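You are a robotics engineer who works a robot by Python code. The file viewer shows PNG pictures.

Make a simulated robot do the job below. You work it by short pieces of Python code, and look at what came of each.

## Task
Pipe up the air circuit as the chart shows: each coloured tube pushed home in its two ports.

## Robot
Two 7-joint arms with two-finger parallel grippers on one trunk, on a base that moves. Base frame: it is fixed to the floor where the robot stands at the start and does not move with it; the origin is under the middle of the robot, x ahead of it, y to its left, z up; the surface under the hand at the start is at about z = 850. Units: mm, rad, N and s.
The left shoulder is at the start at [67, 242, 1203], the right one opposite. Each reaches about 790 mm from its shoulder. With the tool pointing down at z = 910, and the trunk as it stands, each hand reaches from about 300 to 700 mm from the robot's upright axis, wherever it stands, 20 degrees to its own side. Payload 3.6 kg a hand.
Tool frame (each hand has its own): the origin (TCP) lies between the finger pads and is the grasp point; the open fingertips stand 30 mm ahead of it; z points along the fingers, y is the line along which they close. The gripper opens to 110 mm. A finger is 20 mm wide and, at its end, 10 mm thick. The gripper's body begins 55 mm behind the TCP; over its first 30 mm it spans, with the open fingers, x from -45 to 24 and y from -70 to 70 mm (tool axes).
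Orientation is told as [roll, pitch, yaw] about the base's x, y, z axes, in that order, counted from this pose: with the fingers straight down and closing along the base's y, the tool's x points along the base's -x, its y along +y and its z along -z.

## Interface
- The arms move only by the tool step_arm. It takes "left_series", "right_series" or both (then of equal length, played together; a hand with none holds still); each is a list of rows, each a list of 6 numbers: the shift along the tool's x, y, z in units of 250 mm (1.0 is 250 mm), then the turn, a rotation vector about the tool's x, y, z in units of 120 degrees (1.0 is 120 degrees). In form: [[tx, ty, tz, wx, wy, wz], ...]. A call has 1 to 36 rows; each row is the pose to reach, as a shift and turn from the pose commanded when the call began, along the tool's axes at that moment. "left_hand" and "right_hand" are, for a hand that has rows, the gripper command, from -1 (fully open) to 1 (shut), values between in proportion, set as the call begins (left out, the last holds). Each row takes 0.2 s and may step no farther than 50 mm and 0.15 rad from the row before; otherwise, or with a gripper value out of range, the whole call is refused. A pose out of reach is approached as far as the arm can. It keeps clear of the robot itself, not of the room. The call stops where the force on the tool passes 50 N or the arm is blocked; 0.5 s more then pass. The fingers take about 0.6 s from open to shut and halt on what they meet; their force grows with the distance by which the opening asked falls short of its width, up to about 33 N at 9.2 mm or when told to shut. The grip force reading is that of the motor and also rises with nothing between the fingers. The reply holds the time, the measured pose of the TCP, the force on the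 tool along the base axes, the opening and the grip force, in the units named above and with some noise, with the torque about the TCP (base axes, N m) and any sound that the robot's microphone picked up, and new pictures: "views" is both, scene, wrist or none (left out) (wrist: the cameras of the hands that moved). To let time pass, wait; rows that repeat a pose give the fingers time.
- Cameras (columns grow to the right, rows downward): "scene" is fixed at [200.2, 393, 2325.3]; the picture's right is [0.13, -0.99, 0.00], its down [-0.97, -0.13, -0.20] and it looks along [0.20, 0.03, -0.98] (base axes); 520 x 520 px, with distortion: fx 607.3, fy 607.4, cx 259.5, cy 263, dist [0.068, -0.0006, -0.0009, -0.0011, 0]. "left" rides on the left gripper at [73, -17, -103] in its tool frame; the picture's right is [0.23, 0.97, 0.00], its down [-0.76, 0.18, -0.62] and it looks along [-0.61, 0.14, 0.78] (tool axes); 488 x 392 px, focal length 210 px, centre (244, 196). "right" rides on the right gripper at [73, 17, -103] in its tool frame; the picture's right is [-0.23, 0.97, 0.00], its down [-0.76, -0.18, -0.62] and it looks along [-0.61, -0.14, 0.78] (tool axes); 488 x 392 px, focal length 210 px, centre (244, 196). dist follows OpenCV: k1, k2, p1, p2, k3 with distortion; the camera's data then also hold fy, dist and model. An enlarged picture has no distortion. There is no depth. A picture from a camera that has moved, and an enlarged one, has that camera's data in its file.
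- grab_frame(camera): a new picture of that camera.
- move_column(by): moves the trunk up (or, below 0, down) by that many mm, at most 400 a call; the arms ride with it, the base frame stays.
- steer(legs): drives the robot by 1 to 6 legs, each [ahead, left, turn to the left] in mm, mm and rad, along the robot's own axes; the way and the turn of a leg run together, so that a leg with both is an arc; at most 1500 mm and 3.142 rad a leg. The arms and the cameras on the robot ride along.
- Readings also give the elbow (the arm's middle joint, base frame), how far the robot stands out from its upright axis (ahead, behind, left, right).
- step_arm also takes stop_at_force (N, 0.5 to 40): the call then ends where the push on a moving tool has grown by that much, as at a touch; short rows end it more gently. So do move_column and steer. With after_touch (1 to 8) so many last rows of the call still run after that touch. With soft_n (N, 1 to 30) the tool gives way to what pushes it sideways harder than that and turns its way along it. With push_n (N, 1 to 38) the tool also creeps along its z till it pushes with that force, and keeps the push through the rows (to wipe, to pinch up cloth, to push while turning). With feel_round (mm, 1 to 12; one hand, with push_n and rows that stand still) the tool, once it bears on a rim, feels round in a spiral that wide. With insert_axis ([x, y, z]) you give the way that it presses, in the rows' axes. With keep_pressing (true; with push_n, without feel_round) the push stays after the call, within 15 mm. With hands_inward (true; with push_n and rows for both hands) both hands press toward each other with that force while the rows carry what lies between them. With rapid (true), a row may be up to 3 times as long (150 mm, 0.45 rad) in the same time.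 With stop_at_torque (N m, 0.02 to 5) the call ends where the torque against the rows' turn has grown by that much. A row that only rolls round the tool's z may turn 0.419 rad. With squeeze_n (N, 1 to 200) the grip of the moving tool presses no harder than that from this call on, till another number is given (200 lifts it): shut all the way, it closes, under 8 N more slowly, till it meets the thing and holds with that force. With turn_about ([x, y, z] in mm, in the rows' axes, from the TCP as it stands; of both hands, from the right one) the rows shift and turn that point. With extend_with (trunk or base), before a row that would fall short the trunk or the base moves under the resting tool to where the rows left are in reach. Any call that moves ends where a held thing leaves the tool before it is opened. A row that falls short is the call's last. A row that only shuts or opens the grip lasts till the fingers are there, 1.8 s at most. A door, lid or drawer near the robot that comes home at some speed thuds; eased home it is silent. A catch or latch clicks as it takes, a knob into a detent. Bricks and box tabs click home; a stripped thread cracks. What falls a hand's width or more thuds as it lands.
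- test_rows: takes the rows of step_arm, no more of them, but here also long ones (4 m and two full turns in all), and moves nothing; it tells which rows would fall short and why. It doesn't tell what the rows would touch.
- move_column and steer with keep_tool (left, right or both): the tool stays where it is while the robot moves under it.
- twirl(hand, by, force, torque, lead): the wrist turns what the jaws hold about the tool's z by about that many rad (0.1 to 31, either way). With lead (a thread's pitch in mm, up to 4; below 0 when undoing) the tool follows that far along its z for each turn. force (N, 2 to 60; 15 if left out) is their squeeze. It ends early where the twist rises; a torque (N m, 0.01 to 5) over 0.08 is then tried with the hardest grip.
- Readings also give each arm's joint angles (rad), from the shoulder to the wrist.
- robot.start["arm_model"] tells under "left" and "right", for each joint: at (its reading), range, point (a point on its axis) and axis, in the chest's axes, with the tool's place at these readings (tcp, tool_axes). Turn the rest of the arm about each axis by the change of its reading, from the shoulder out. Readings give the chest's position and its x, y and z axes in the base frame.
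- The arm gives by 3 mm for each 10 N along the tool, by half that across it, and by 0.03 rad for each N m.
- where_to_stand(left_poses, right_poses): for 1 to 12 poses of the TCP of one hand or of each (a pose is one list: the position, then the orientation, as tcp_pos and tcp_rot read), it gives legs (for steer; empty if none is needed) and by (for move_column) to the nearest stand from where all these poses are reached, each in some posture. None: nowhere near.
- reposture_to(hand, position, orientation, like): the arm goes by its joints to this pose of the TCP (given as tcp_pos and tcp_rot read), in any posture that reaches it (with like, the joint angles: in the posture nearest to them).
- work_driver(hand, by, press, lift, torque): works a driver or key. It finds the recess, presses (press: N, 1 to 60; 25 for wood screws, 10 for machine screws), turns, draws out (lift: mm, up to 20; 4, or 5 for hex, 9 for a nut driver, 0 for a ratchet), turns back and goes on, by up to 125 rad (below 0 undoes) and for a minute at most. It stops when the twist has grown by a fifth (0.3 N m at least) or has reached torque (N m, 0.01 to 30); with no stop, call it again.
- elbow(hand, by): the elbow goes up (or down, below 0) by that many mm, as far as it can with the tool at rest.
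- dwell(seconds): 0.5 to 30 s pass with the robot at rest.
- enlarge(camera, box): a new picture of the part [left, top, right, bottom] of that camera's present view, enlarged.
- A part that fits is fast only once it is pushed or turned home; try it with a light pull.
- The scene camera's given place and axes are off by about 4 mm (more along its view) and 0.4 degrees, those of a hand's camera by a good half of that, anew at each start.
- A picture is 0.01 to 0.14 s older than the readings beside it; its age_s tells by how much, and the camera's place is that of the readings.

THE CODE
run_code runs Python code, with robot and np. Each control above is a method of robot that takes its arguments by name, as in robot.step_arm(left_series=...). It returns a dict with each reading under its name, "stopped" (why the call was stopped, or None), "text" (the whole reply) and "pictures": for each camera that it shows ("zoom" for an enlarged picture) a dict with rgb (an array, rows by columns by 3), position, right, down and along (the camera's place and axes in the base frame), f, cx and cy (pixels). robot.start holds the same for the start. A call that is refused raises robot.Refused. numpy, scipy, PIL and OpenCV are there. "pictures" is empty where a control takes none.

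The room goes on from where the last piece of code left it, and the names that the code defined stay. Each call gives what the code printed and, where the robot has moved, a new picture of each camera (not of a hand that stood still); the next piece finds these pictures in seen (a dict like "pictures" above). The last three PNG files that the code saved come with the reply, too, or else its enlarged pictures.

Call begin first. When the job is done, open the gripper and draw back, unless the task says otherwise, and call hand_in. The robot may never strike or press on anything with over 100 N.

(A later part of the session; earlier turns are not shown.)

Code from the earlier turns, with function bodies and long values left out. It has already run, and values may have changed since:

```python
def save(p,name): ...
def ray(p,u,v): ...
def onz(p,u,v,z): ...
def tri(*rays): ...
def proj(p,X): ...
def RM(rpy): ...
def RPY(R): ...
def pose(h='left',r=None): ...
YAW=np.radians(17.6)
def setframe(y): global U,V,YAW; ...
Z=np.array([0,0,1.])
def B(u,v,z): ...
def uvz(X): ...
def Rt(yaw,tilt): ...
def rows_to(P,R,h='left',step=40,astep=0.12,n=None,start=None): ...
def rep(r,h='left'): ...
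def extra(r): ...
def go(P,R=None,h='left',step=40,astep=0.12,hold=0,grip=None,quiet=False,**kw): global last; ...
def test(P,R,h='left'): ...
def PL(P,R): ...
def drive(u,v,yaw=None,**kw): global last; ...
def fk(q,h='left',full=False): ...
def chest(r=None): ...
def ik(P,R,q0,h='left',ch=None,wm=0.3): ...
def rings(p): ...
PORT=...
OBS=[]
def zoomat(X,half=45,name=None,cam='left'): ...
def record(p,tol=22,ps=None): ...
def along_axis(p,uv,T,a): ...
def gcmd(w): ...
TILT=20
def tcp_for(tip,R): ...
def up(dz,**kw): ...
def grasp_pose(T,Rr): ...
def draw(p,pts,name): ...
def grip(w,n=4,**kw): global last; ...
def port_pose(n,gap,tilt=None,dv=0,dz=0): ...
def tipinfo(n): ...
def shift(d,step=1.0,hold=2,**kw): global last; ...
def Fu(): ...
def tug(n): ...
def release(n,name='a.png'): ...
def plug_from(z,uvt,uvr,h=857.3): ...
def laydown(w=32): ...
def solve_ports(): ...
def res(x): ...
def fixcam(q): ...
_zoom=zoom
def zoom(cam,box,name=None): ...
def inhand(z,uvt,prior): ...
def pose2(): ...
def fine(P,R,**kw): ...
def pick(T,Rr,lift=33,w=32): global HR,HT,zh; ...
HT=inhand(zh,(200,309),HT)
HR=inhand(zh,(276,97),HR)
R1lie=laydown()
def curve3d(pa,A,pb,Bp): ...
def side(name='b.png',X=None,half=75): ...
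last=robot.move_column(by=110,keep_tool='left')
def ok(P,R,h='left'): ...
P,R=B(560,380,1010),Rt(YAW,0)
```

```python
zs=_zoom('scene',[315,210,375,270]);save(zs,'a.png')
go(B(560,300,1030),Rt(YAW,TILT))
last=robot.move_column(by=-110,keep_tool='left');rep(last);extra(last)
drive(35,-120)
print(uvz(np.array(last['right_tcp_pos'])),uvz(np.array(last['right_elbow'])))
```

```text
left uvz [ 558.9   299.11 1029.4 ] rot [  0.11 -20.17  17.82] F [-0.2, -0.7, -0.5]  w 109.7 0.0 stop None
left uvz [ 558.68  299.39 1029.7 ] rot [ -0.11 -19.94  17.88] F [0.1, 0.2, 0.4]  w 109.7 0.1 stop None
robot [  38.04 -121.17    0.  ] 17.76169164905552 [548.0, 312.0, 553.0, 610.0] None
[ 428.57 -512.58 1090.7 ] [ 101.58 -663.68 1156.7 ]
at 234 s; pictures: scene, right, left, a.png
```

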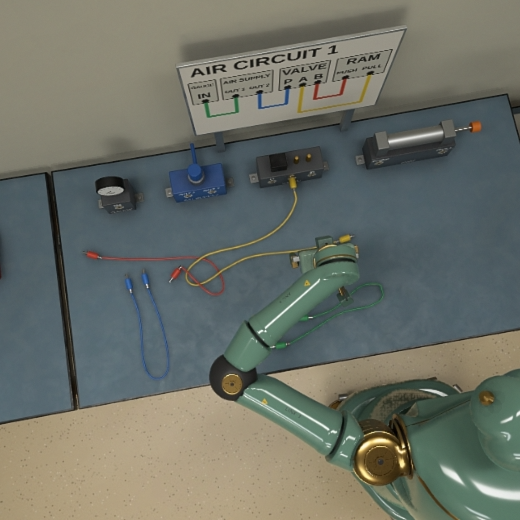

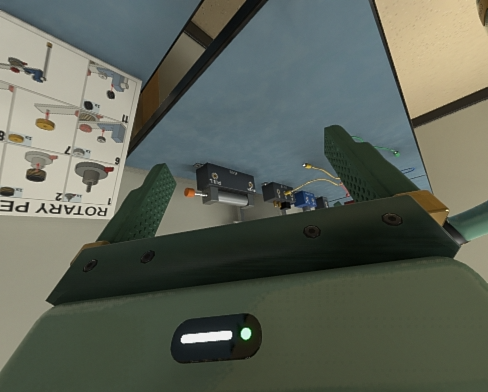

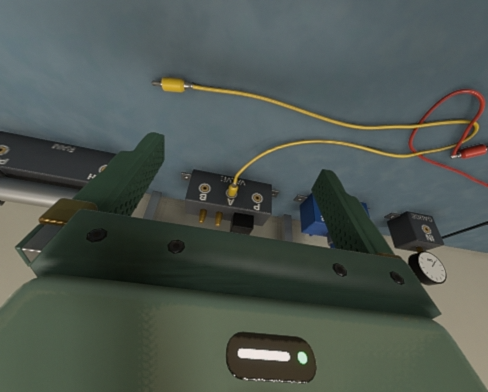

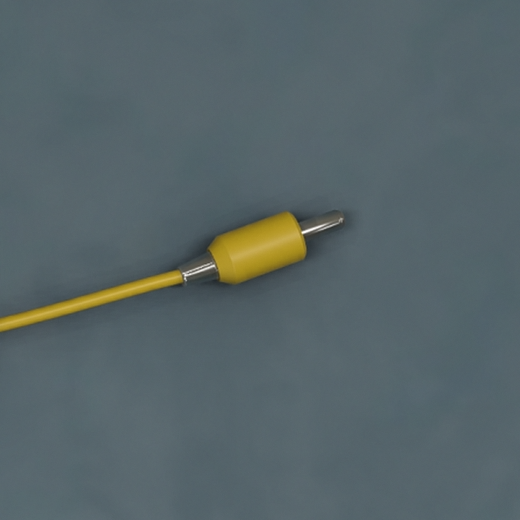

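```python
Pr,Rr_=B(350,-121-280,1070),Rt(YAW,0)
if ok(Pr,Rr_,'right'): go(Pr,Rr_,'right')
print(uvz(np.array(last['right_elbow'])))
T,Rr=plug_from(fixcam(seen['left']),(153,83),(190,87))
Pg,Rg=grasp_pose(T,Rr)
if ok(Pg+55*Z,Rg): go(Pg+55*Z,Rg,grip=gcmd(32),hold=3)
z=zoomat((T+Rr)/2,50,'a.png')
```

```text
right hand would fall short: row 10 (row 10: joint 5 at its end (1 is at the shoulder); short by 15.0 mm and 0.122 rad; another posture of the arm reaches the last pose; with extend_with the robot looks for a place from which the rows are in reach)
[ 101.58 -663.68 1156.7 ]
plug [625.26  26.4  857.3 ] [618.3   71.02 857.3 ] 45.16710467957942 yaw -63.54268500765134
left uvz [619.18  60.83 938.3 ] rot [  0.06 -19.77 -63.66] F [-0.1, -0.1, -0.2] [0.49, 0.09, -0.14] w 31.4 0.1 stop None
at 237 s; pictures: scene, left, a.png
```

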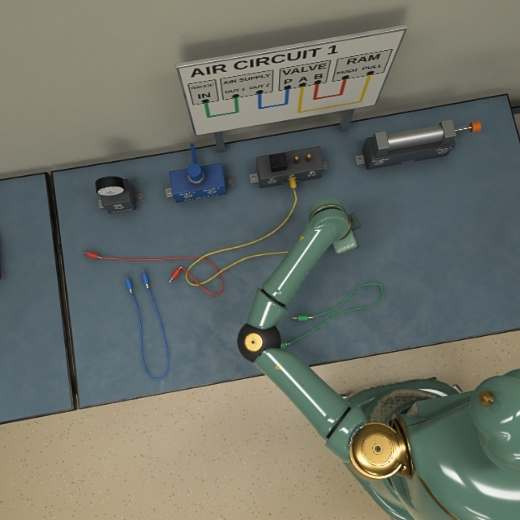

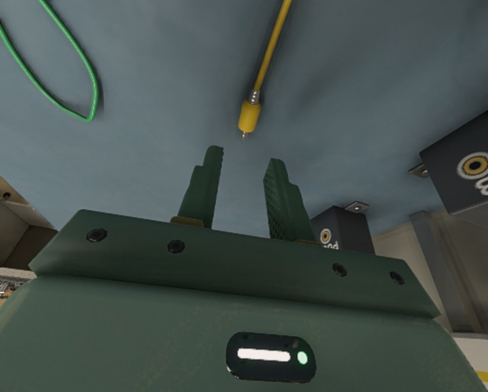

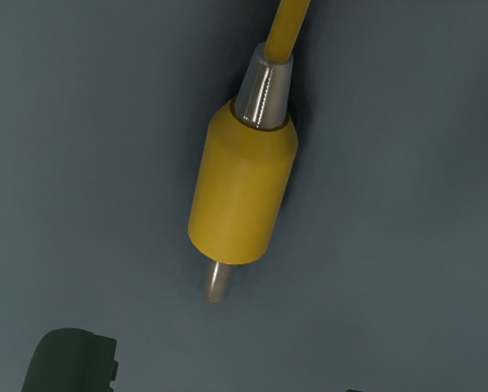

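```python
for Pr,Rr_ in [(B(360,-400,1060),Rt(YAW+0.5,10)),(B(380,-400,1050),Rt(YAW+0.6,20))]:
    if ok(Pr,Rr_,'right'): go(Pr,Rr_,'right');break
print(uvz(np.array(last['right_elbow'])))
zoom('left',[40,60,140,140],'b.png')
T,Rr=plug_from(z,(214,298),(276,54))
pick(T,Rr)
```

```text
right uvz [ 359.32 -398.5  1060.  ] rot [-0.4  -9.68 46.18] F [0.3, 0.4, 0.2]  w 110.2 0.1 stop None
[ 101.29 -591.51 1295.5 ]
plug [625.4   24.61 857.3 ] [616.38  74.48 857.3 ] 50.674245437046324 yaw -62.152868235483645
left uvz [618.4  61.7 895.6] rot [ -0.11 -20.05 -62.17] F [-0.1, 0.1, 0.1] [0.4, 0.01, -0.18] w 31.4 0.1 stop None
   err [-0.38  0.01 -0.94]
err [ 1.59 -0.43  0.75] None
left uvz [619.96  61.31 884.4 ] rot [ -0.06 -20.   -62.17] F [-0.3, 0.7, 0.5] [-0.18, 0.11, -0.24] w 13.6 33.4 stop None
[-25.78  -1.21  37.4 ] [21.84 -1.24 20.07]
left uvz [620.02  61.19 916.8 ] rot [ -0.17 -20.   -62.17] F [-0.5, -0.3, 0.1] [-0.16, 0.03, -0.18] w 13.6 33.1 stop None
at 244 s; pictures: scene, right, left, b.png, a.png, c.png
```

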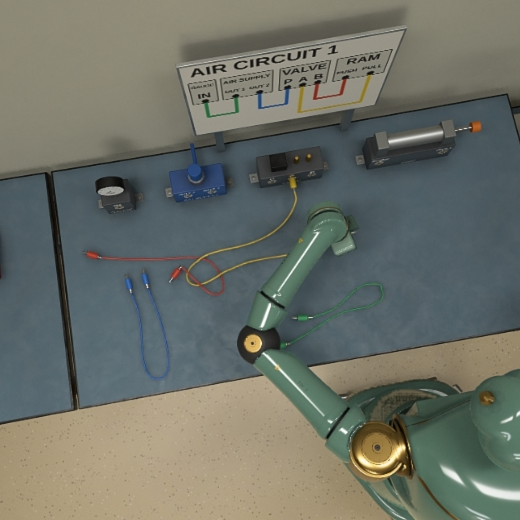

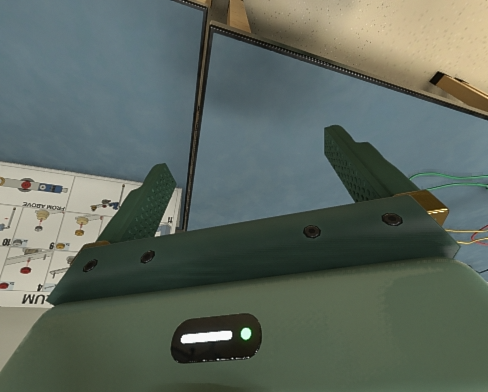

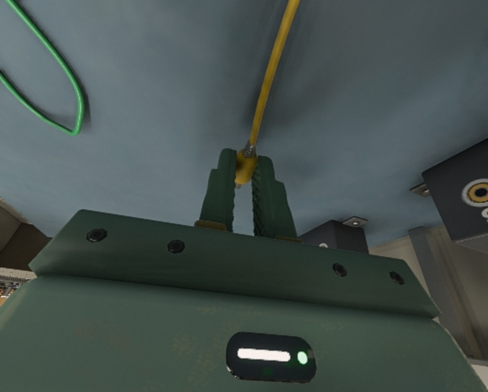

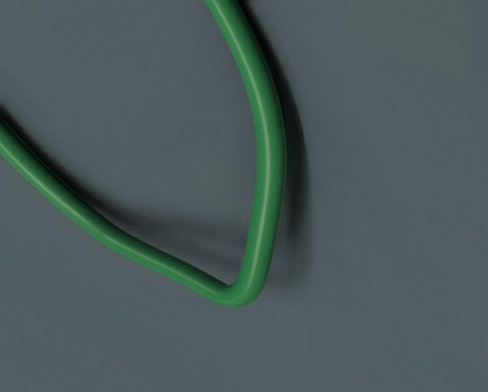

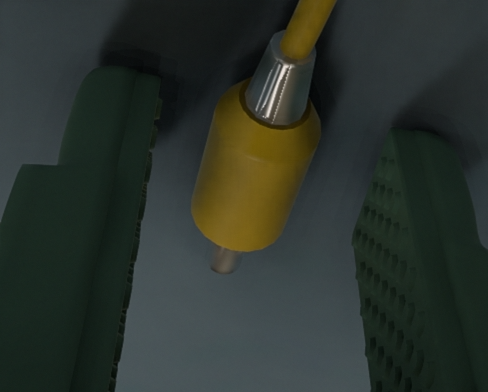

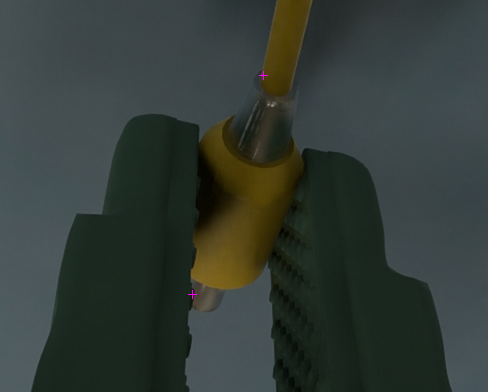

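```python
def seehand(t,r_):
    global HT,HR
    HT=inhand(zh,t,HT);HR=inhand(zh,r_,HR);print(HT,HR,np.linalg.norm(HT-HR),np.degrees(np.arctan2((HT-HR)[2],-(HT-HR)[0])))
seehand((204,303),(277,84))
drive(35,-280,stop_at_force=8);rep(last)
zoom('scene',[80,170,320,410],'a.png');
```

```text
[-26.55   1.09  36.55] [21.26  0.72 19.54] 50.74921428929543 19.578302420927397
robot [  31.03 -271.28    0.  ] 17.876283208081684 [642.0, 314.0, 501.0, 548.0] None
left uvz [618.2 -97.7 917. ] rot [ -0.06 -20.   -62.28] F [0.6, -0.2, -0.6]  w 13.6 32.9 stop None
at 248 s; pictures: scene, right, left, a.png
```

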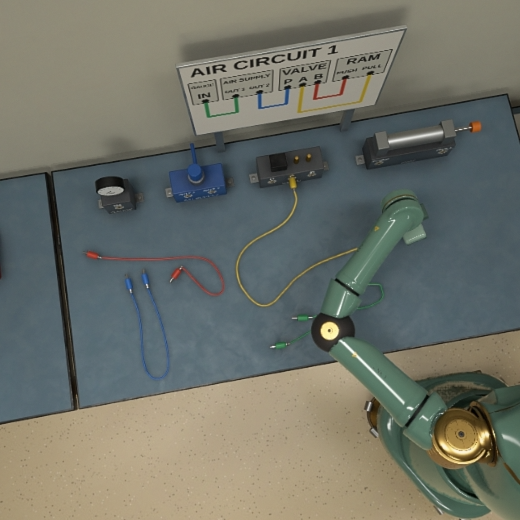

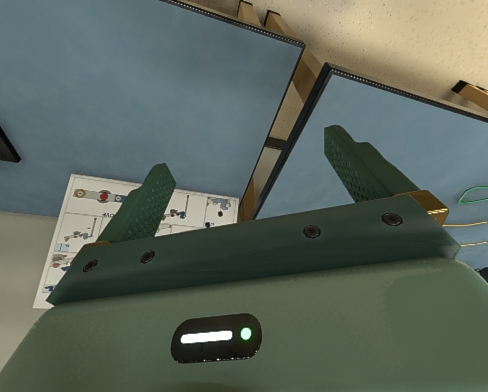

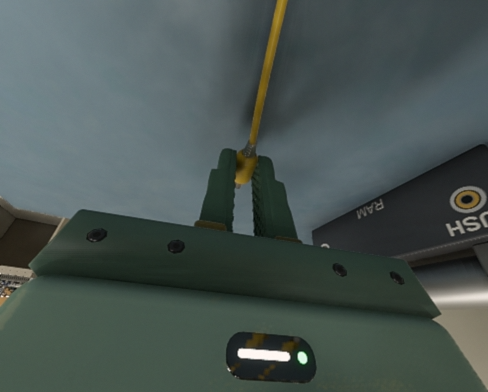

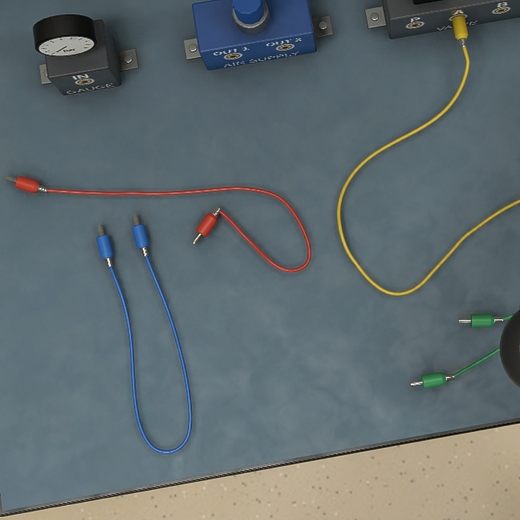

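```python
drive(35,-395,stop_at_force=8);rep(last)
PORT['PUSH']=B(787.1,-64,890.3);PORT['PULL']=B(787.1,-224,890.3)
P,R=B(680,-160,925),Rt(YAW,TILT)
if ok(P,R): go(P,R,step=15,astep=0.08,hold=3)
record(zoomat(PORT['PULL'],40,'a.png'));record(zoomat(PORT['PUSH'],40,'b.png'))
P,R=B(700,-275,925),Rt(YAW,TILT)
if ok(P,R): go(P,R,step=15,astep=0.08,hold=3)
record(zoomat(PORT['PULL'],40,'c.png'));record(zoomat(PORT['PUSH'],40))
for n in('PUSH','PULL'):
    o=[(a,b) for k,a,b,_ in OBS if k==n]
    X,e=tri(*o);print(n,uvz(X),e,[uvz(a+b*(787.1-a@U)/(b@U)) for a,b in o])
```

```text
robot [  37.58 -400.09    0.  ] 17.8189874285686 [642.0, 312.0, 501.0, 547.0] None
left uvz [ 622.05 -221.14  916.4 ] rot [ -0.11 -20.11 -62.28] F [-0.6, 0.9, 0.1]  w 13.6 33.0 stop None
left uvz [ 679.62 -159.04  924.5 ] rot [  0.06 -19.82  17.7 ] F [-0.4, -0.2, 0.0] [0.05, 0.26, -0.21] w 13.6 32.9 stop None
PULL miss 0.2 dia 14.3 | 
PUSH miss 0.3 dia 14.0 | 
left uvz [ 699.91 -275.32  923.4 ] rot [  0.11 -20.34  17.65] F [-0.4, -0.5, 0.0] [0.28, -0.3, -0.13] w 13.6 33.0 stop None

PUSH miss 0.5 dia 15.4 | 
PUSH [787.51 -64.04 890.01] [0.59 0.24 0.35] [array([787.1 , -63.94, 889.56]), array([787.1 , -64.27, 890.48]), array([787.1 , -64.81, 890.62])]
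PULL [ 564.57 -174.8  1000.59] [0.] [array([ 787.1 , -223.83,  890.32])]
at 258 s; pictures: scene, right, left, a.png, b.png, c.png
```

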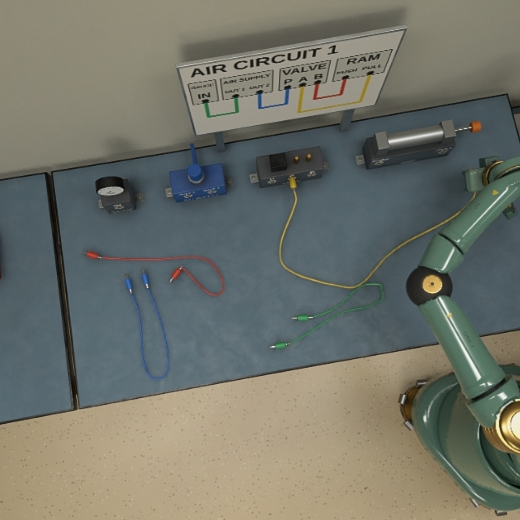

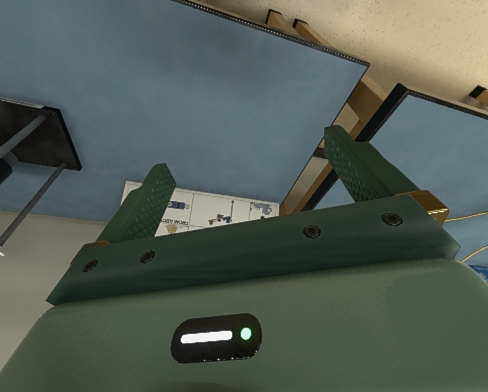

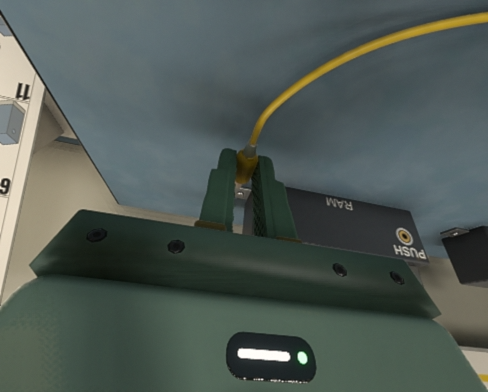

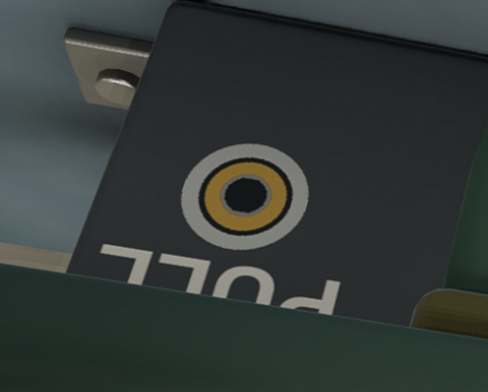

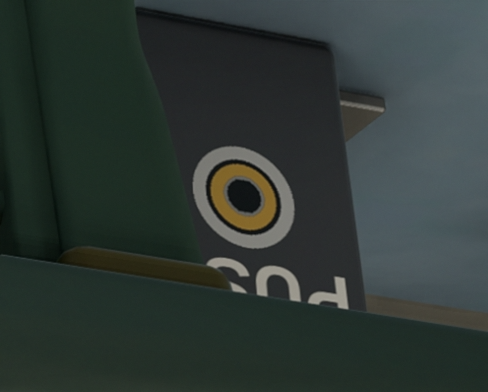

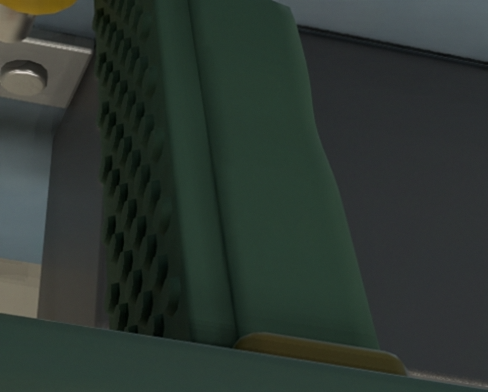

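```python
def approach(n):
    global za_
    if not ok(*port_pose(n,-25)): return
    go(*port_pose(n,30),step=15,astep=0.08,quiet=True)
    fine(*port_pose(n,6),step=8)
    za_=zoom('left',[211,150,281,206]);p,R=za_['tool']
    draw(za_,[p+R@HT,PORT[n],p+R@HT+6*U],'a.png')
    print(proj(za_,p+R@HT),proj(za_,PORT[n]),proj(za_,p+R@HT+6*U))
approach('PULL')
```

```text
left uvz [ 743.93 -224.87  915.2 ] rot [ -0.23 -20.05  17.65] F [-0.2, 0.4, -0.9] [-0.14, 0.13, -0.48] w 13.6 32.6 stop None
   err [ 0.14  0.07 -0.24]
[187.   258.31] [178.28 285.4 ] [177.61 284.98]
at 261 s; pictures: scene, left, a.png
```

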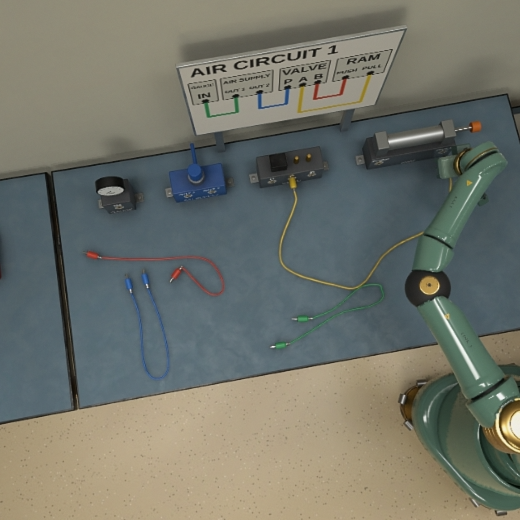

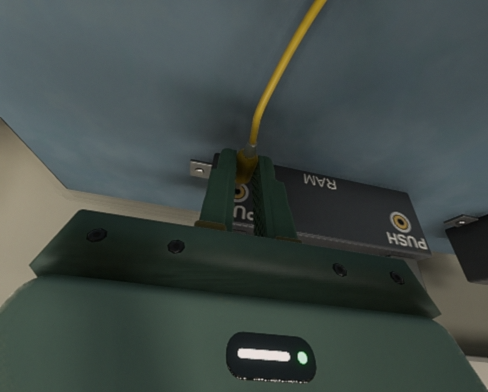

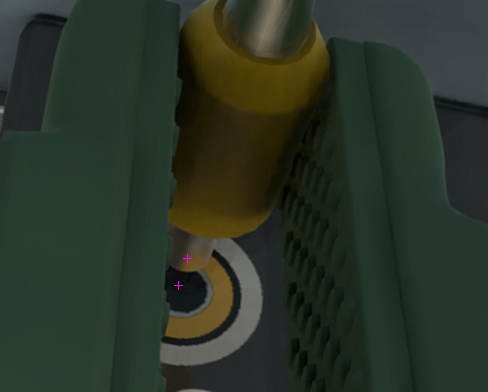

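```python
def depth(n):
    p,R=pose(); return uvz(p+R@HT-PORT[n])[0]
def insert(n,uvp):
    p,R=za_['tool'];o,d=ray(za_,*uvp);X=o+d*(787.1-o@U)/(d@U)
    e=uvz(X-(p+R@HT));print('port minus tip',e)
    shift(B(e[0]-3,e[1],e[2]),stop_at_force=5);tipinfo(n)
    snapped=False
    for i in range(18):
        F=Fu();dp=depth(n)
        if dp<4 and F[0]<-7: print('bears on the rim');return False
        if F[0]<-21: break
        st=3.0 if dp<7 else 1.8
        shift(B(st,np.clip(F[1]*0.15,-.6,.6),np.clip(F[2]*0.15,-.6,.6)),stop_at_force=6 if dp<4 else 12);tipinfo(n)
        snapped|='snap' in last['text']
    print('snapped',snapped,'depth',depth(n))
    zoomat(PORT[n]-10*U,45,'c.png')
    return snapped and depth(n)>13
def finish(n,uvp):
    if insert(n,uvp):
        tug(n);release(n);zoomat(PORT[n]-18*U,45,'b.png')
finish('PULL',(180,291))
```

```text
port minus tip [5.95 0.38 0.83]
 tip rel port [-2.43  1.45  2.27] F uvz [-0.07  0.02 -0.06] T [-0.01, 0.02, 0.0] w 13.6 
 tip rel port [-0.01  0.51  0.97] F uvz [ 0.15  0.15 -0.17] T [-0.03, 0.04, 0.01] w 13.6 
 tip rel port [2.8  0.73 0.17] F uvz [ 0.27 -0.02 -0.65] T [0.02, 0.02, -0.01] w 13.6 
 tip rel port [5.6  1.57 0.32] F uvz [-2.21  1.05 -2.32] T [0.04, 0.12, 0.07] w 13.6 
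 tip rel port [8.42 0.89 1.02] F uvz [-3.63  1.49 -2.43] T [-0.01, 0.15, 0.05] w 13.6 
 tip rel port [10.82  1.42 -0.88] F uvz [-2.84  0.65 -1.89] T [0.01, 0.13, 0.06] w 13.6 
 tip rel port [11.62  1.37 -0.72] F uvz [-6.28  2.04 -2.22] T [-0.03, 0.22, 0.04] w 13.6 
 tip rel port [12.04  1.18  0.31] F uvz [-9.78  1.34 -0.81] T [-0.03, 0.28, 0.02] w 13.6 
 tip rel port [13.11  1.09  1.4 ] F uvz [-13.27   1.24  -0.47] T [-0.08, 0.35, 0.07] w 13.6 
  >> ['heard: snap']
 tip rel port [15.54  1.85  1.01] F uvz [-9.99  0.25 -0.75] T [-0.09, 0.24, -0.02] w 13.6 
 tip rel port [16.16  0.96 -0.09] F uvz [-11.26   0.59  -0.85] T [-0.09, 0.29, 0.01] w 13.6 
 tip rel port [16.16  0.84 -0.18] F uvz [-17.51   0.09  -1.46] T [-0.17, 0.41, 0.03] w 13.6 
 tip rel port [16.15  0.92 -0.23] F uvz [-22.81   1.44  -1.86] T [-0.1, 0.49, 0.06] w 13.6 
snapped True depth 16.14904737053975
 tip rel port [16.14  0.92 -0.08] F uvz [-5.93 -0.06 -0.92] T [-0.04, 0.22, 0.01] w 13.6 
 tip rel port [16.1   0.92 -0.02] F uvz [1.35 0.87 0.96] T [0.02, -0.02, 0.01] w 13.6 
 tip rel port [16.1   0.95 -0.07] F uvz [ 5.23 -0.32  1.33] T [0.03, -0.17, -0.03] w 13.6 
 tip rel port [16.01  0.9  -0.06] F uvz [-0.93 -1.22  2.37] T [-0.02, -0.04, -0.04] w 13.6 
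left uvz [ 766.84 -221.75  915.3 ] rot [ -0.17 -20.17  17.59] F [0.8, -0.3, 0.4] [-0.57, -0.4, 0.34] w 29.7 0.1 stop None
left uvz [ 728.98 -223.38  979.5 ] rot [ -0.17 -20.17  17.59] F [-0.1, 0.5, 0.0]  w 29.7 0.1 stop None
at 284 s; pictures: scene, left, c.png, a.png, b.png
```

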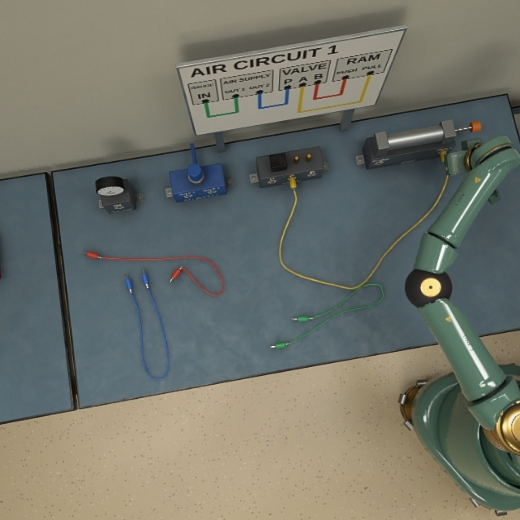

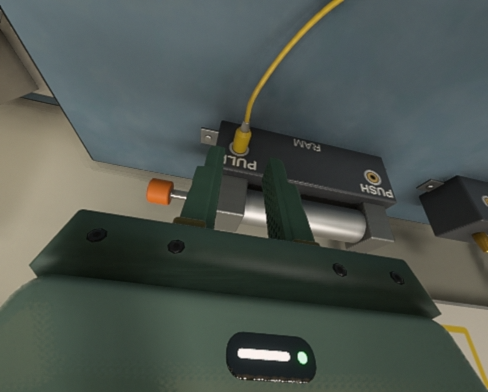

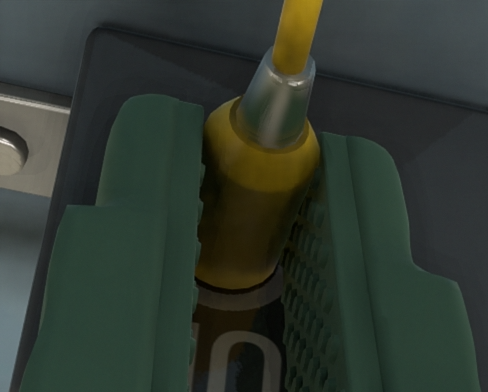

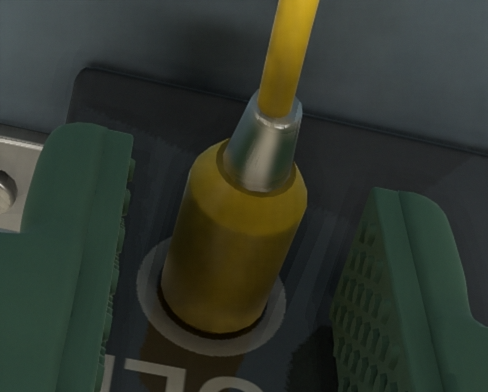

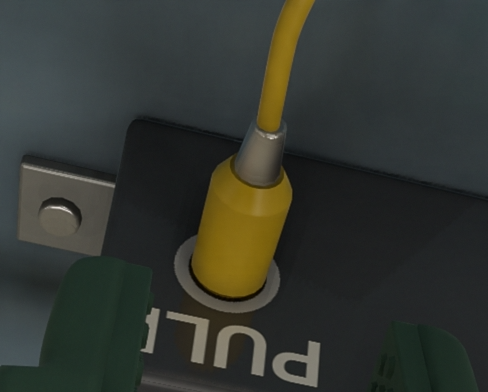

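```python
P,R=B(600,-180,1020),Rt(YAW,TILT)
if ok(P,R): go(P,R)
drive(35,330)
zs=_zoom('scene',[250,255,400,365]);save(zs,'b.png')
T,Rr=R1lie;print(uvz(T),uvz(Rr))
zs=_zoom('scene',[60,225,130,295]);save(zs,'c.png')
P,R=B(650,640,960),Rt(np.radians(88),TILT)
if ok(P,R): go(P,R,grip=gcmd(32),hold=3)
z=zoomat(B(660,660,857),60,'a.png')
```

```text
left uvz [ 598.86 -181.16 1020.4 ] rot [ -0.17 -20.05  18.11] F [0.2, 0.1, 0.2]  w 29.7 0.0 stop None
robot [ 31.77 324.06   0.  ] 18.162762105647097 [586.0, 312.0, 516.0, 548.0] None
[674.56 711.47 857.02] [656.94 664.39 857.03]
left uvz [649.25 638.16 958.9 ] rot [  0.06 -20.11  87.89] F [-0.1, -0.9, 0.2] [0.4, -0.02, 0.07] w 31.9 0.1 stop None
at 292 s; pictures: scene, right, left, b.png, c.png, a.png
```

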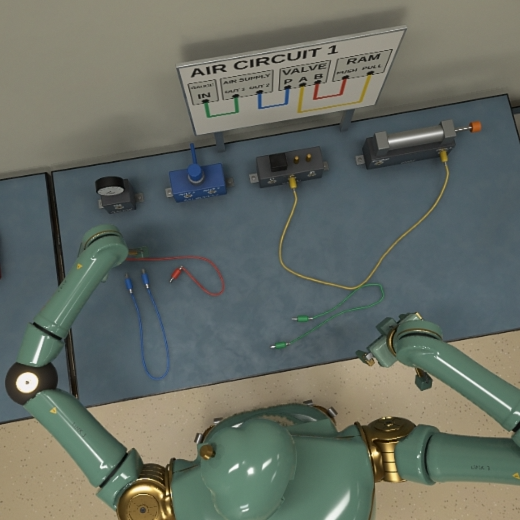

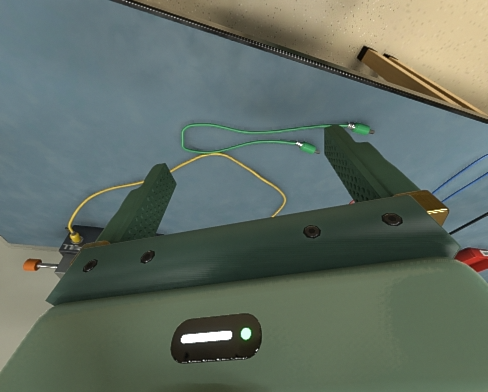

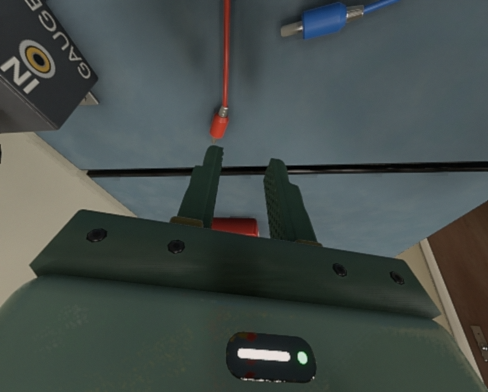

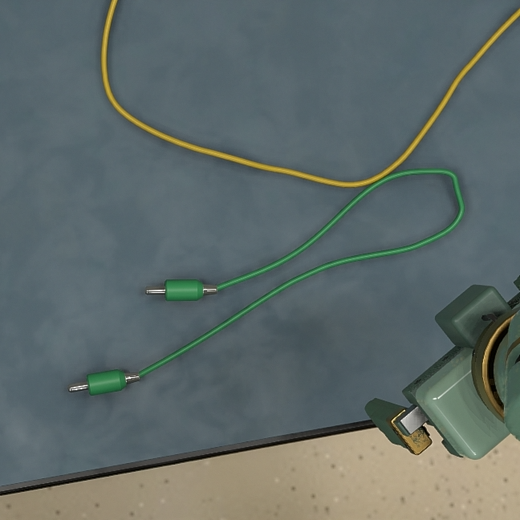

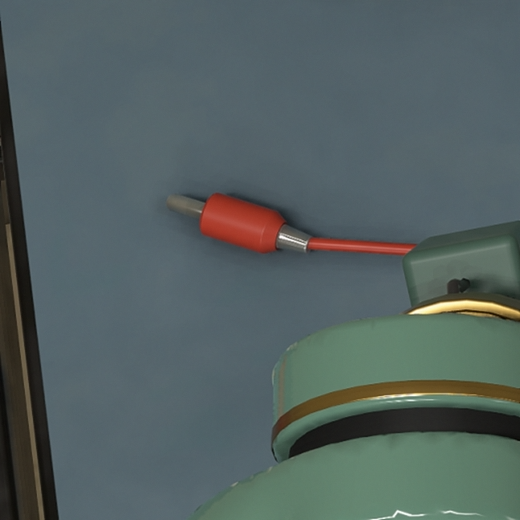

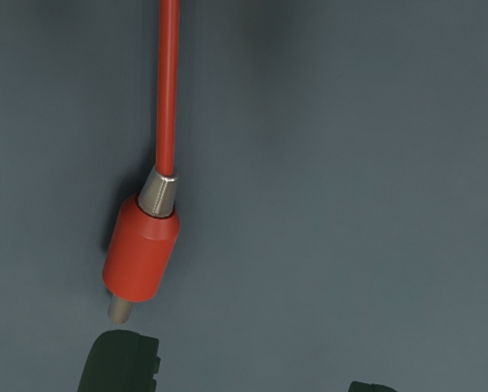

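```python
T,Rr=plug_from(z,(117,320),(166,172))
pick(T,Rr,lift=50)
```

```text
plug [700.15 696.67 857.3 ] [677.12 652.2  857.3 ] 50.07748837357119 yaw 80.21668145861578
left uvz [683.29 663.45 896.8 ] rot [  0.11 -19.71  80.44] F [0.1, -1.1, -0.2] [0.09, 0.07, -0.13] w 31.9 0.1 stop None
   err [ 0.19 -0.26  0.79]
err [-0.75  0.7   0.29] None
left uvz [682.21 664.   881.5 ] rot [  0.34 -20.23  80.21] F [0.1, -0.5, 0.0] [0.09, 0.11, -0.08] w 13.3 33.2 stop None
[-26.36  -1.2   36.32] [20.63 -1.1  19.  ]
left uvz [682.07 664.57 932.7 ] rot [  0.34 -20.11  80.21] F [-0.4, -0.4, 0.2] [-0.16, 0.38, -0.06] w 13.3 33.1 stop None
at 298 s; pictures: scene, left, a.png, c.png
```

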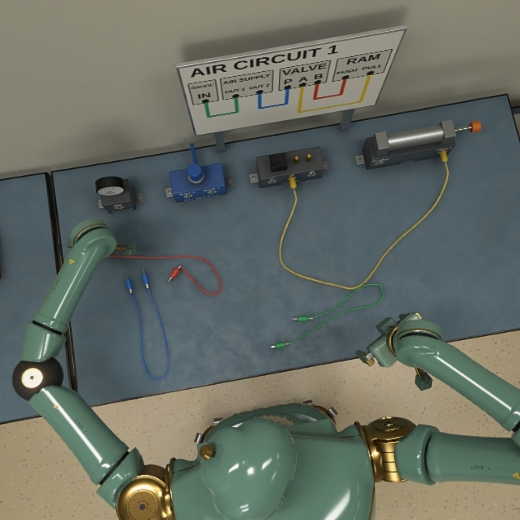

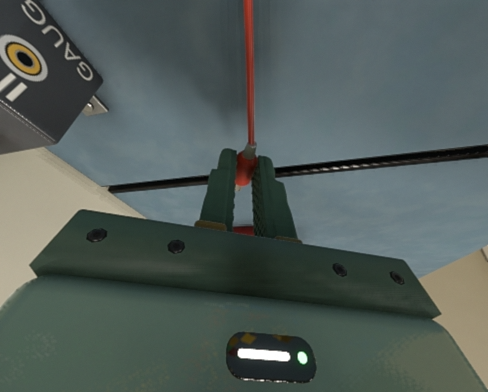

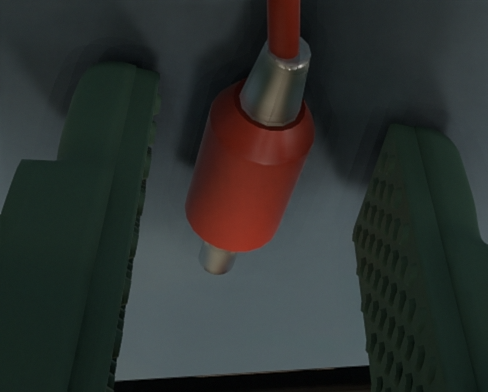

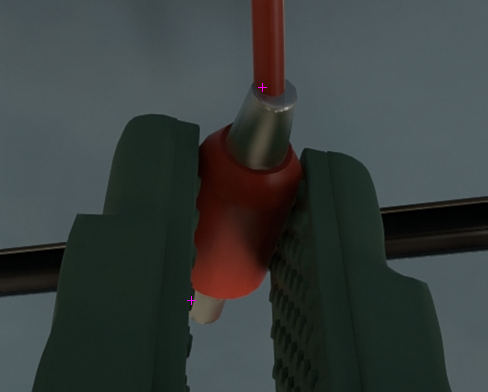

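```python
seehand((203,314),(275,92))
P,R=B(690,560,1010),Rt(YAW,TILT)
if ok(P,R): go(P,R,step=12,astep=0.08)
drive(35,20,stop_at_force=8);rep(last)
```

```text
[-27.7    1.19  35.02] [20.53  0.61 18.71] 50.91638925060502 18.677483112594377
left uvz [ 690.57  561.05 1009.6 ] rot [ -0.23 -20.34  17.42] F [0.5, -0.3, -0.2]  w 13.3 32.9 stop None
robot [31.89 21.15  0.  ] 18.334649444186343 [683.0, 311.0, 474.0, 547.0] None
left uvz [ 693.16  255.36 1011.1 ] rot [ -0.23 -20.34  17.42] F [-0.6, 0.0, -0.2]  w 13.2 32.9 stop None
at 309 s; pictures: scene, right, left
```

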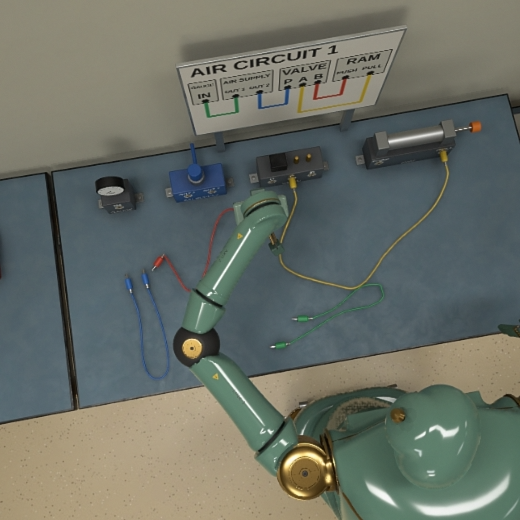

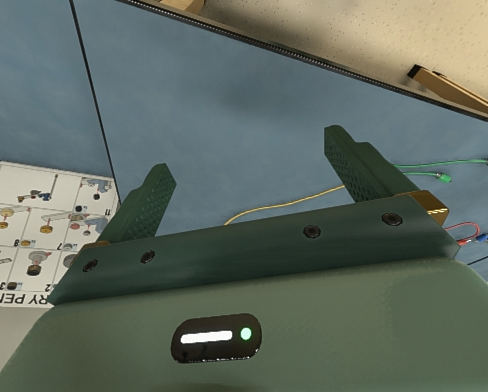

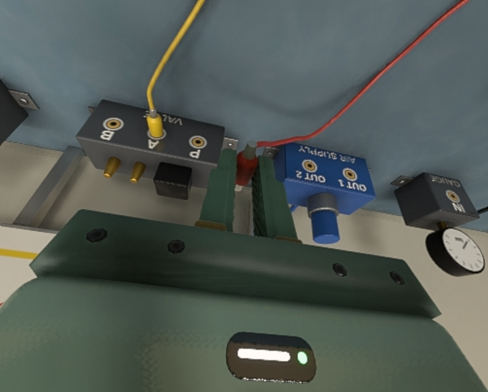

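```python
drive(35,-290,stop_at_force=8);rep(last)
P,R=port_pose('PUSH',60)
if ok(P,R): go(P,R,step=12)
approach('PUSH')
```

```text
robot [  37.35 -290.7     0.  ] 17.876283208081684 [683.0, 312.0, 474.0, 548.0] None
left uvz [ 695.07  -53.79 1010.6 ] rot [ -0.23 -20.23  17.48] F [0.2, 0.2, 0.9]  w 13.2 33.5 stop None
left uvz [689.09 -64.37 911.8 ] rot [ -0.23 -20.23  17.48] F [-0.4, 0.1, 0.7]  w 13.2 32.3 stop None
left uvz [743.59 -64.56 913.3 ] rot [ -0.34 -20.    18.05] F [-0.8, 0.5, 0.1] [0.33, 0.38, -0.87] w 13.2 32.7 stop None
   err [ 0.3  -0.15 -0.77]
[185.43 273.89] [181.04 308.71] [175.76 300.2 ]
at 323 s; pictures: scene, right, left, a.png
```

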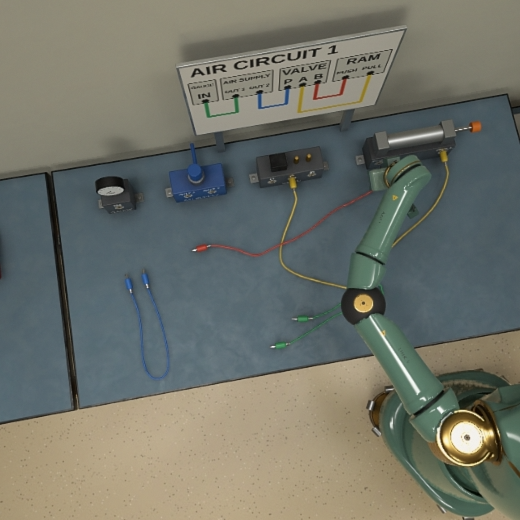

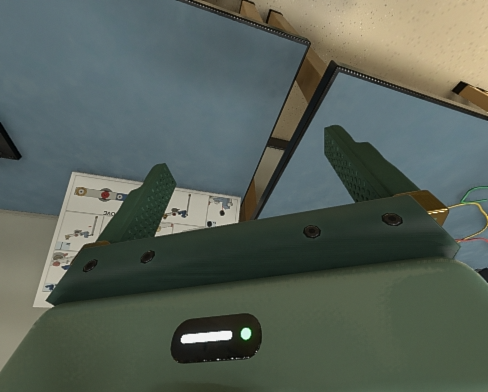

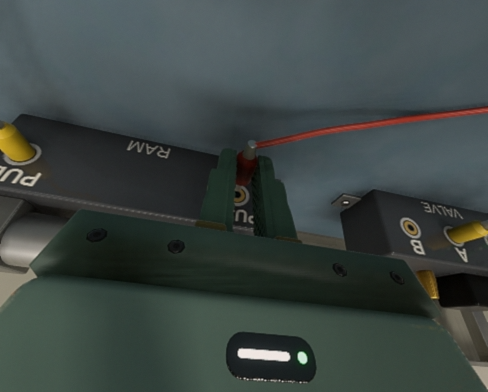

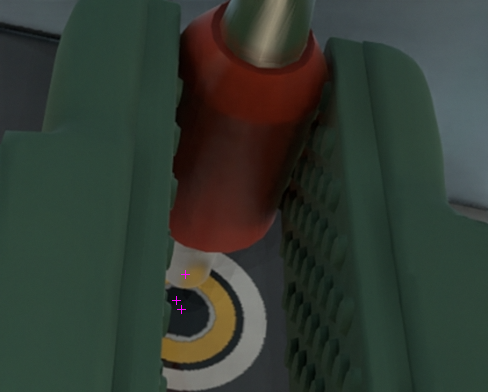

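```python
finish('PUSH',(183,314))
```

```text
port minus tip [5.91 1.06 1.8 ]
 tip rel port [-2.32  2.85  1.76] F uvz [-0.18 -0.13  0.01] T [0.03, -0.02, -0.04] w 13.2 
 tip rel port [0.66 2.64 0.66] F uvz [ 0.2   0.16 -0.25] T [0.02, -0.02, 0.0] w 13.2 
 tip rel port [3.77 0.52 0.32] F uvz [-0.2  -0.33 -0.97] T [0.01, 0.02, 0.0] w 13.2 
 tip rel port [ 5.87  1.99 -1.27] F uvz [-1.47  0.49 -2.9 ] T [-0.04, 0.16, 0.0] w 13.2 
 tip rel port [ 8.01  2.3  -0.88] F uvz [-4.31  0.09 -3.88] T [-0.07, 0.22, 0.02] w 13.2 
 tip rel port [10.22  1.62 -0.61] F uvz [-3.73  1.06 -2.34] T [-0.03, 0.18, 0.06] w 13.2 
 tip rel port [10.12  1.2  -1.27] F uvz [-6.86  1.02 -1.9 ] T [-0.01, 0.2, 0.02] w 13.2 
 tip rel port [11.94  1.99 -0.52] F uvz [-10.05   0.92  -2.47] T [-0.08, 0.32, 0.03] w 13.2 
 tip rel port [12.46  2.13 -0.59] F uvz [-11.77  -0.11  -0.68] T [-0.09, 0.3, -0.03] w 13.2 
  >> ['heard: snap']
 tip rel port [16.09  1.59  0.12] F uvz [-10.2    0.11  -0.46] T [-0.07, 0.25, 0.01] w 13.2 
 tip rel port [17.46  1.97 -0.29] F uvz [-10.91   0.14  -0.75] T [-0.07, 0.32, 0.01] w 13.1 
 tip rel port [17.54  2.07 -0.27] F uvz [-15.43   0.54  -0.78] T [-0.09, 0.41, 0.0] w 13.1 
 tip rel port [17.6   1.99 -0.33] F uvz [-22.13  -0.75  -1.49] T [-0.19, 0.57, -0.06] w 13.1 
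snapped True depth 17.595838370879065
 tip rel port [17.56  1.97 -0.24] F uvz [-5.3   0.31 -0.68] T [-0.07, 0.24, -0.01] w 13.1 
 tip rel port [17.46  1.95 -0.14] F uvz [ 0.5  -0.76  0.62] T [-0.03, -0.03, -0.04] w 13.1 
 tip rel port [17.48  1.9  -0.01] F uvz [ 5.34 -0.8   1.82] T [0.0, -0.15, -0.02] w 13.1 
 tip rel port [17.43  1.9  -0.14] F uvz [-0.29 -0.64  1.97] T [-0.01, -0.02, -0.01] w 13.1 
left uvz [766.92 -64.09 912.5 ] rot [ -0.34 -20.05  17.93] F [-0.2, 0.1, 0.7] [-0.34, -0.13, 0.38] w 30.1 0.1 stop None
left uvz [726.99 -62.65 978.4 ] rot [ -0.29 -20.17  17.99] F [0.1, 0.3, -0.1]  w 30.1 0.1 stop None
at 346 s; pictures: scene, left, c.png, a.png, b.png
```

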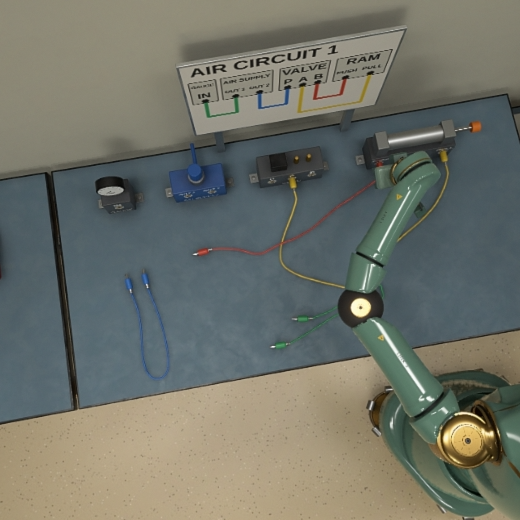

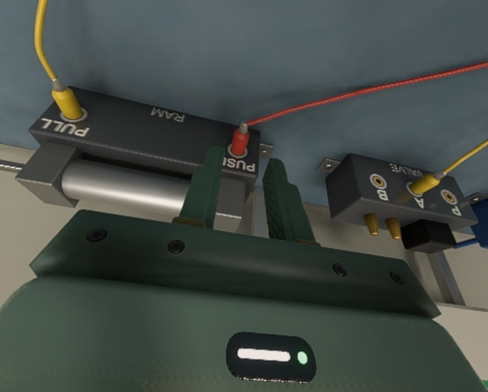

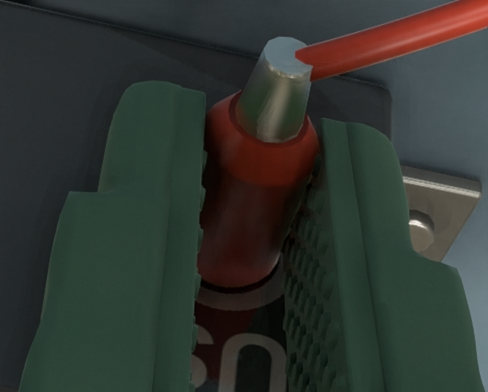

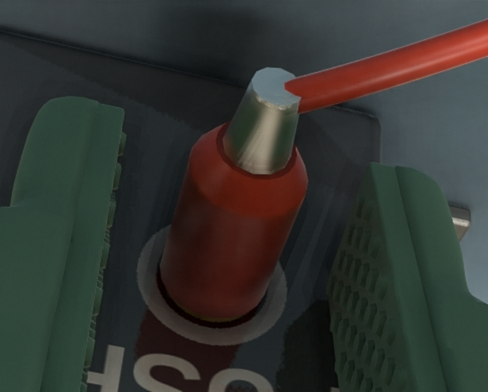

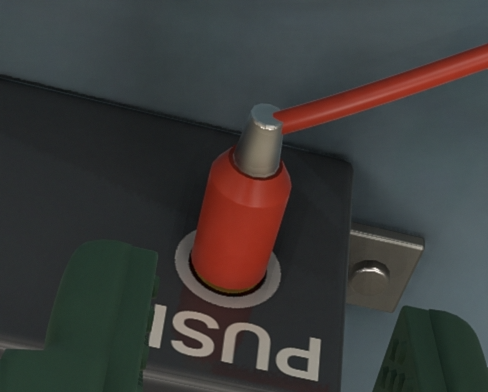

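```python
up(50,quiet=True)
P,R=B(755,-60,1010),Rt(YAW+np.pi/2,0)
if ok(P,R):
    go(P,R,hold=3,grip=-1,stop_at_force=10)
    z1=zoomat(PORT['PUSH']-15*U,40,'a.png');z2=zoomat(PORT['PULL']-15*U,40,'b.png');print(uvz(z1['position']))
```

```text
left hand would fall short: row 11, 12, 13, 14 (row 11: the arm is stretched; short by 2.0 mm and 0.052 rad; no clear posture reaches the last pose from here; it does with the base 100.0 mm ahead and 0.0 to the left; it does with the tool turned by [0.157, -0.506, 0.0] rad about the base axes; with extend_with the robot looks for a place from which the rows are in reach)
at 347 s; pictures: scene, left
```

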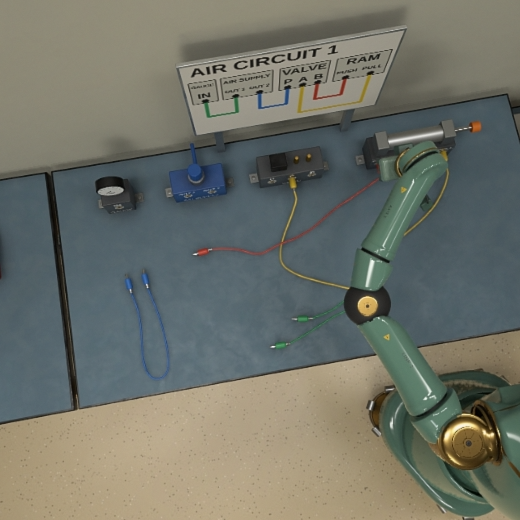

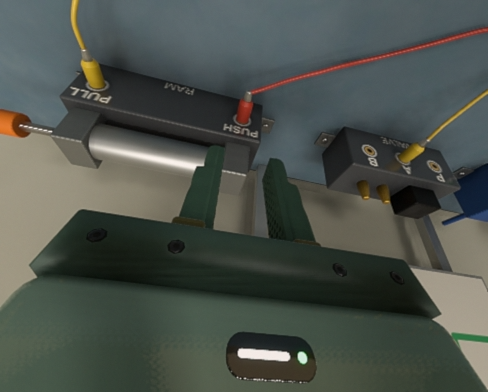

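```python
R=Rt(YAW,TILT)
P=B(762.5,-64.0,914.0)
go(P+40*Z-10*U,R,hold=2,quiet=True)
fine(P+16*Z-3*U,R)
shift(P-pose2()[0],step=2,stop_at_force=5);rep(last)
zb0=zoom('left',[211,130,291,194],'a.png')
grip(0,5)
for i in range(6):
    F=Fu()
    if F[0]<-21: break
    shift(B(1.6,np.clip(F[1]*0.15,-.6,.6),np.clip(F[2]*0.15,-.6,.6)),stop_at_force=12);rep(last)
    if i==0: zb1=zoom('left',[211,130,291,194],'b.png')
zb2=zoom('left',[211,130,291,194],'c.png')
```

```text
left uvz [760.86 -64.69 929.3 ] rot [ -0.17 -19.94  17.99] F [-0.3, 1.9, 0.0] [0.41, 0.12, -0.51] w 30.1 0.0 stop None
   err [ 1.57 -0.25 -0.74]
left uvz [760.6  -62.19 914.6 ] rot [ -0.17 -19.94  17.99] F [-0.7, 0.8, 0.6] [-0.08, -0.09, 0.03] w 30.1 0.1 stop None
left uvz [761.15 -63.1  914.6 ] rot [ -0.4  -19.71  17.99] F [0.4, -3.2, 0.2] [-0.49, -1.62, 0.54] w 13.7 33.2 stop None
left uvz [761.27 -63.04 914.7 ] rot [ -0.23 -19.48  17.88] F [-3.9, -4.2, -0.4] [-3.93, -4.39, 0.16] w 13.7 33.1 stop None
left uvz [761.5  -63.32 914.8 ] rot [ -0.23 -19.37  17.99] F [-9.6, -2.7, 1.6] [-9.29, -4.09, 0.78] w 13.6 32.7 stop None
left uvz [762.86 -63.65 913.6 ] rot [ -0.29 -19.19  17.99] F [-13.4, -5.2, 1.0] [-13.24, -5.65, 1.05] w 13.6 33.1 stop None
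left uvz [763.12 -63.83 913.8 ] rot [ -0.06 -18.85  17.76] F [-19.3, -6.0, 0.4] [-19.17, -6.0, 1.0] w 13.6 32.7 stop None
left uvz [763.22 -63.86 913.9 ] rot [ -0.06 -18.45  17.82] F [-21.8, -7.7, -0.4] [-22.34, -7.28, -0.18] w 13.6 33.0 stop None
at 358 s; pictures: scene, left, a.png, b.png, c.png
```

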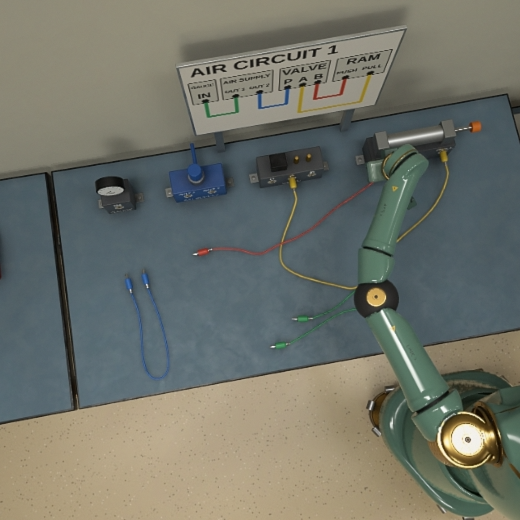

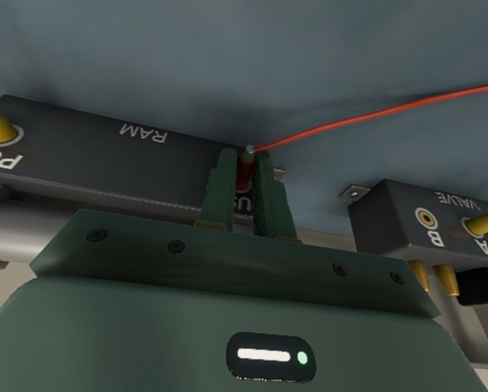

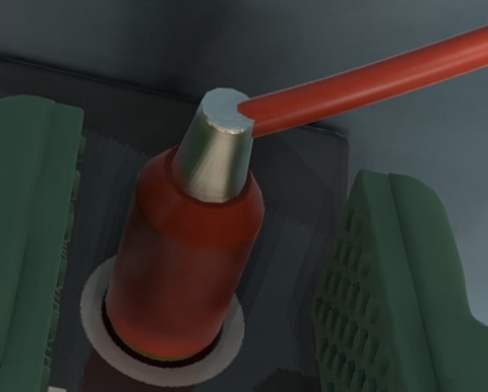

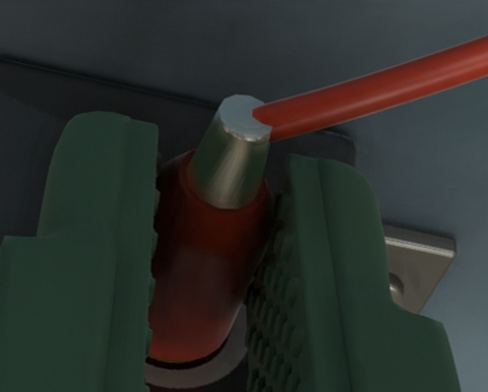

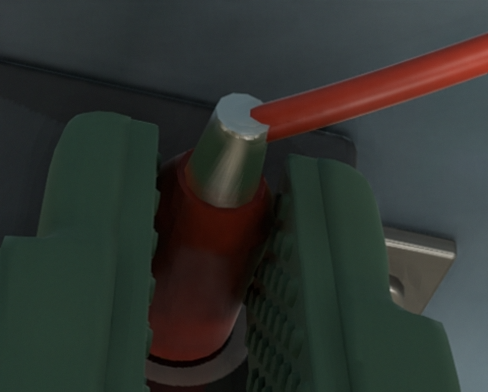

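```python
shift((Fu()[0]+2)/3.7*U,step=1.5);rep(last)
grip(30,4)
zb3=zoom('left',[211,130,291,194],'a.png')
p,R=pose(); go(p-4*U+30*Z,R,step=10,stop_at_force=8,quiet=True)
p,R=pose(); go(p-30*U+35*Z,R,step=20,hold=1)
zoomat(PORT['PUSH']-18*U,45,'b.png');
```

```text
left uvz [762.8  -63.84 913.5 ] rot [ -0.23 -19.37  18.05] F [-7.2, -3.1, 1.2] [-7.25, -2.64, 0.83] w 13.6 32.9 stop None
left uvz [763.05 -63.39 913.8 ] rot [ -0.17 -19.08  17.99] F [-0.2, 0.8, 0.0] [0.1, 0.01, 0.41] w 30.5 0.0 stop None
left uvz [727.82 -63.65 979.4 ] rot [ -0.34 -20.    17.99] F [-0.6, -0.2, -0.7]  w 30.5 0.1 stop None
at 364 s; pictures: scene, left, a.png, b.png
```

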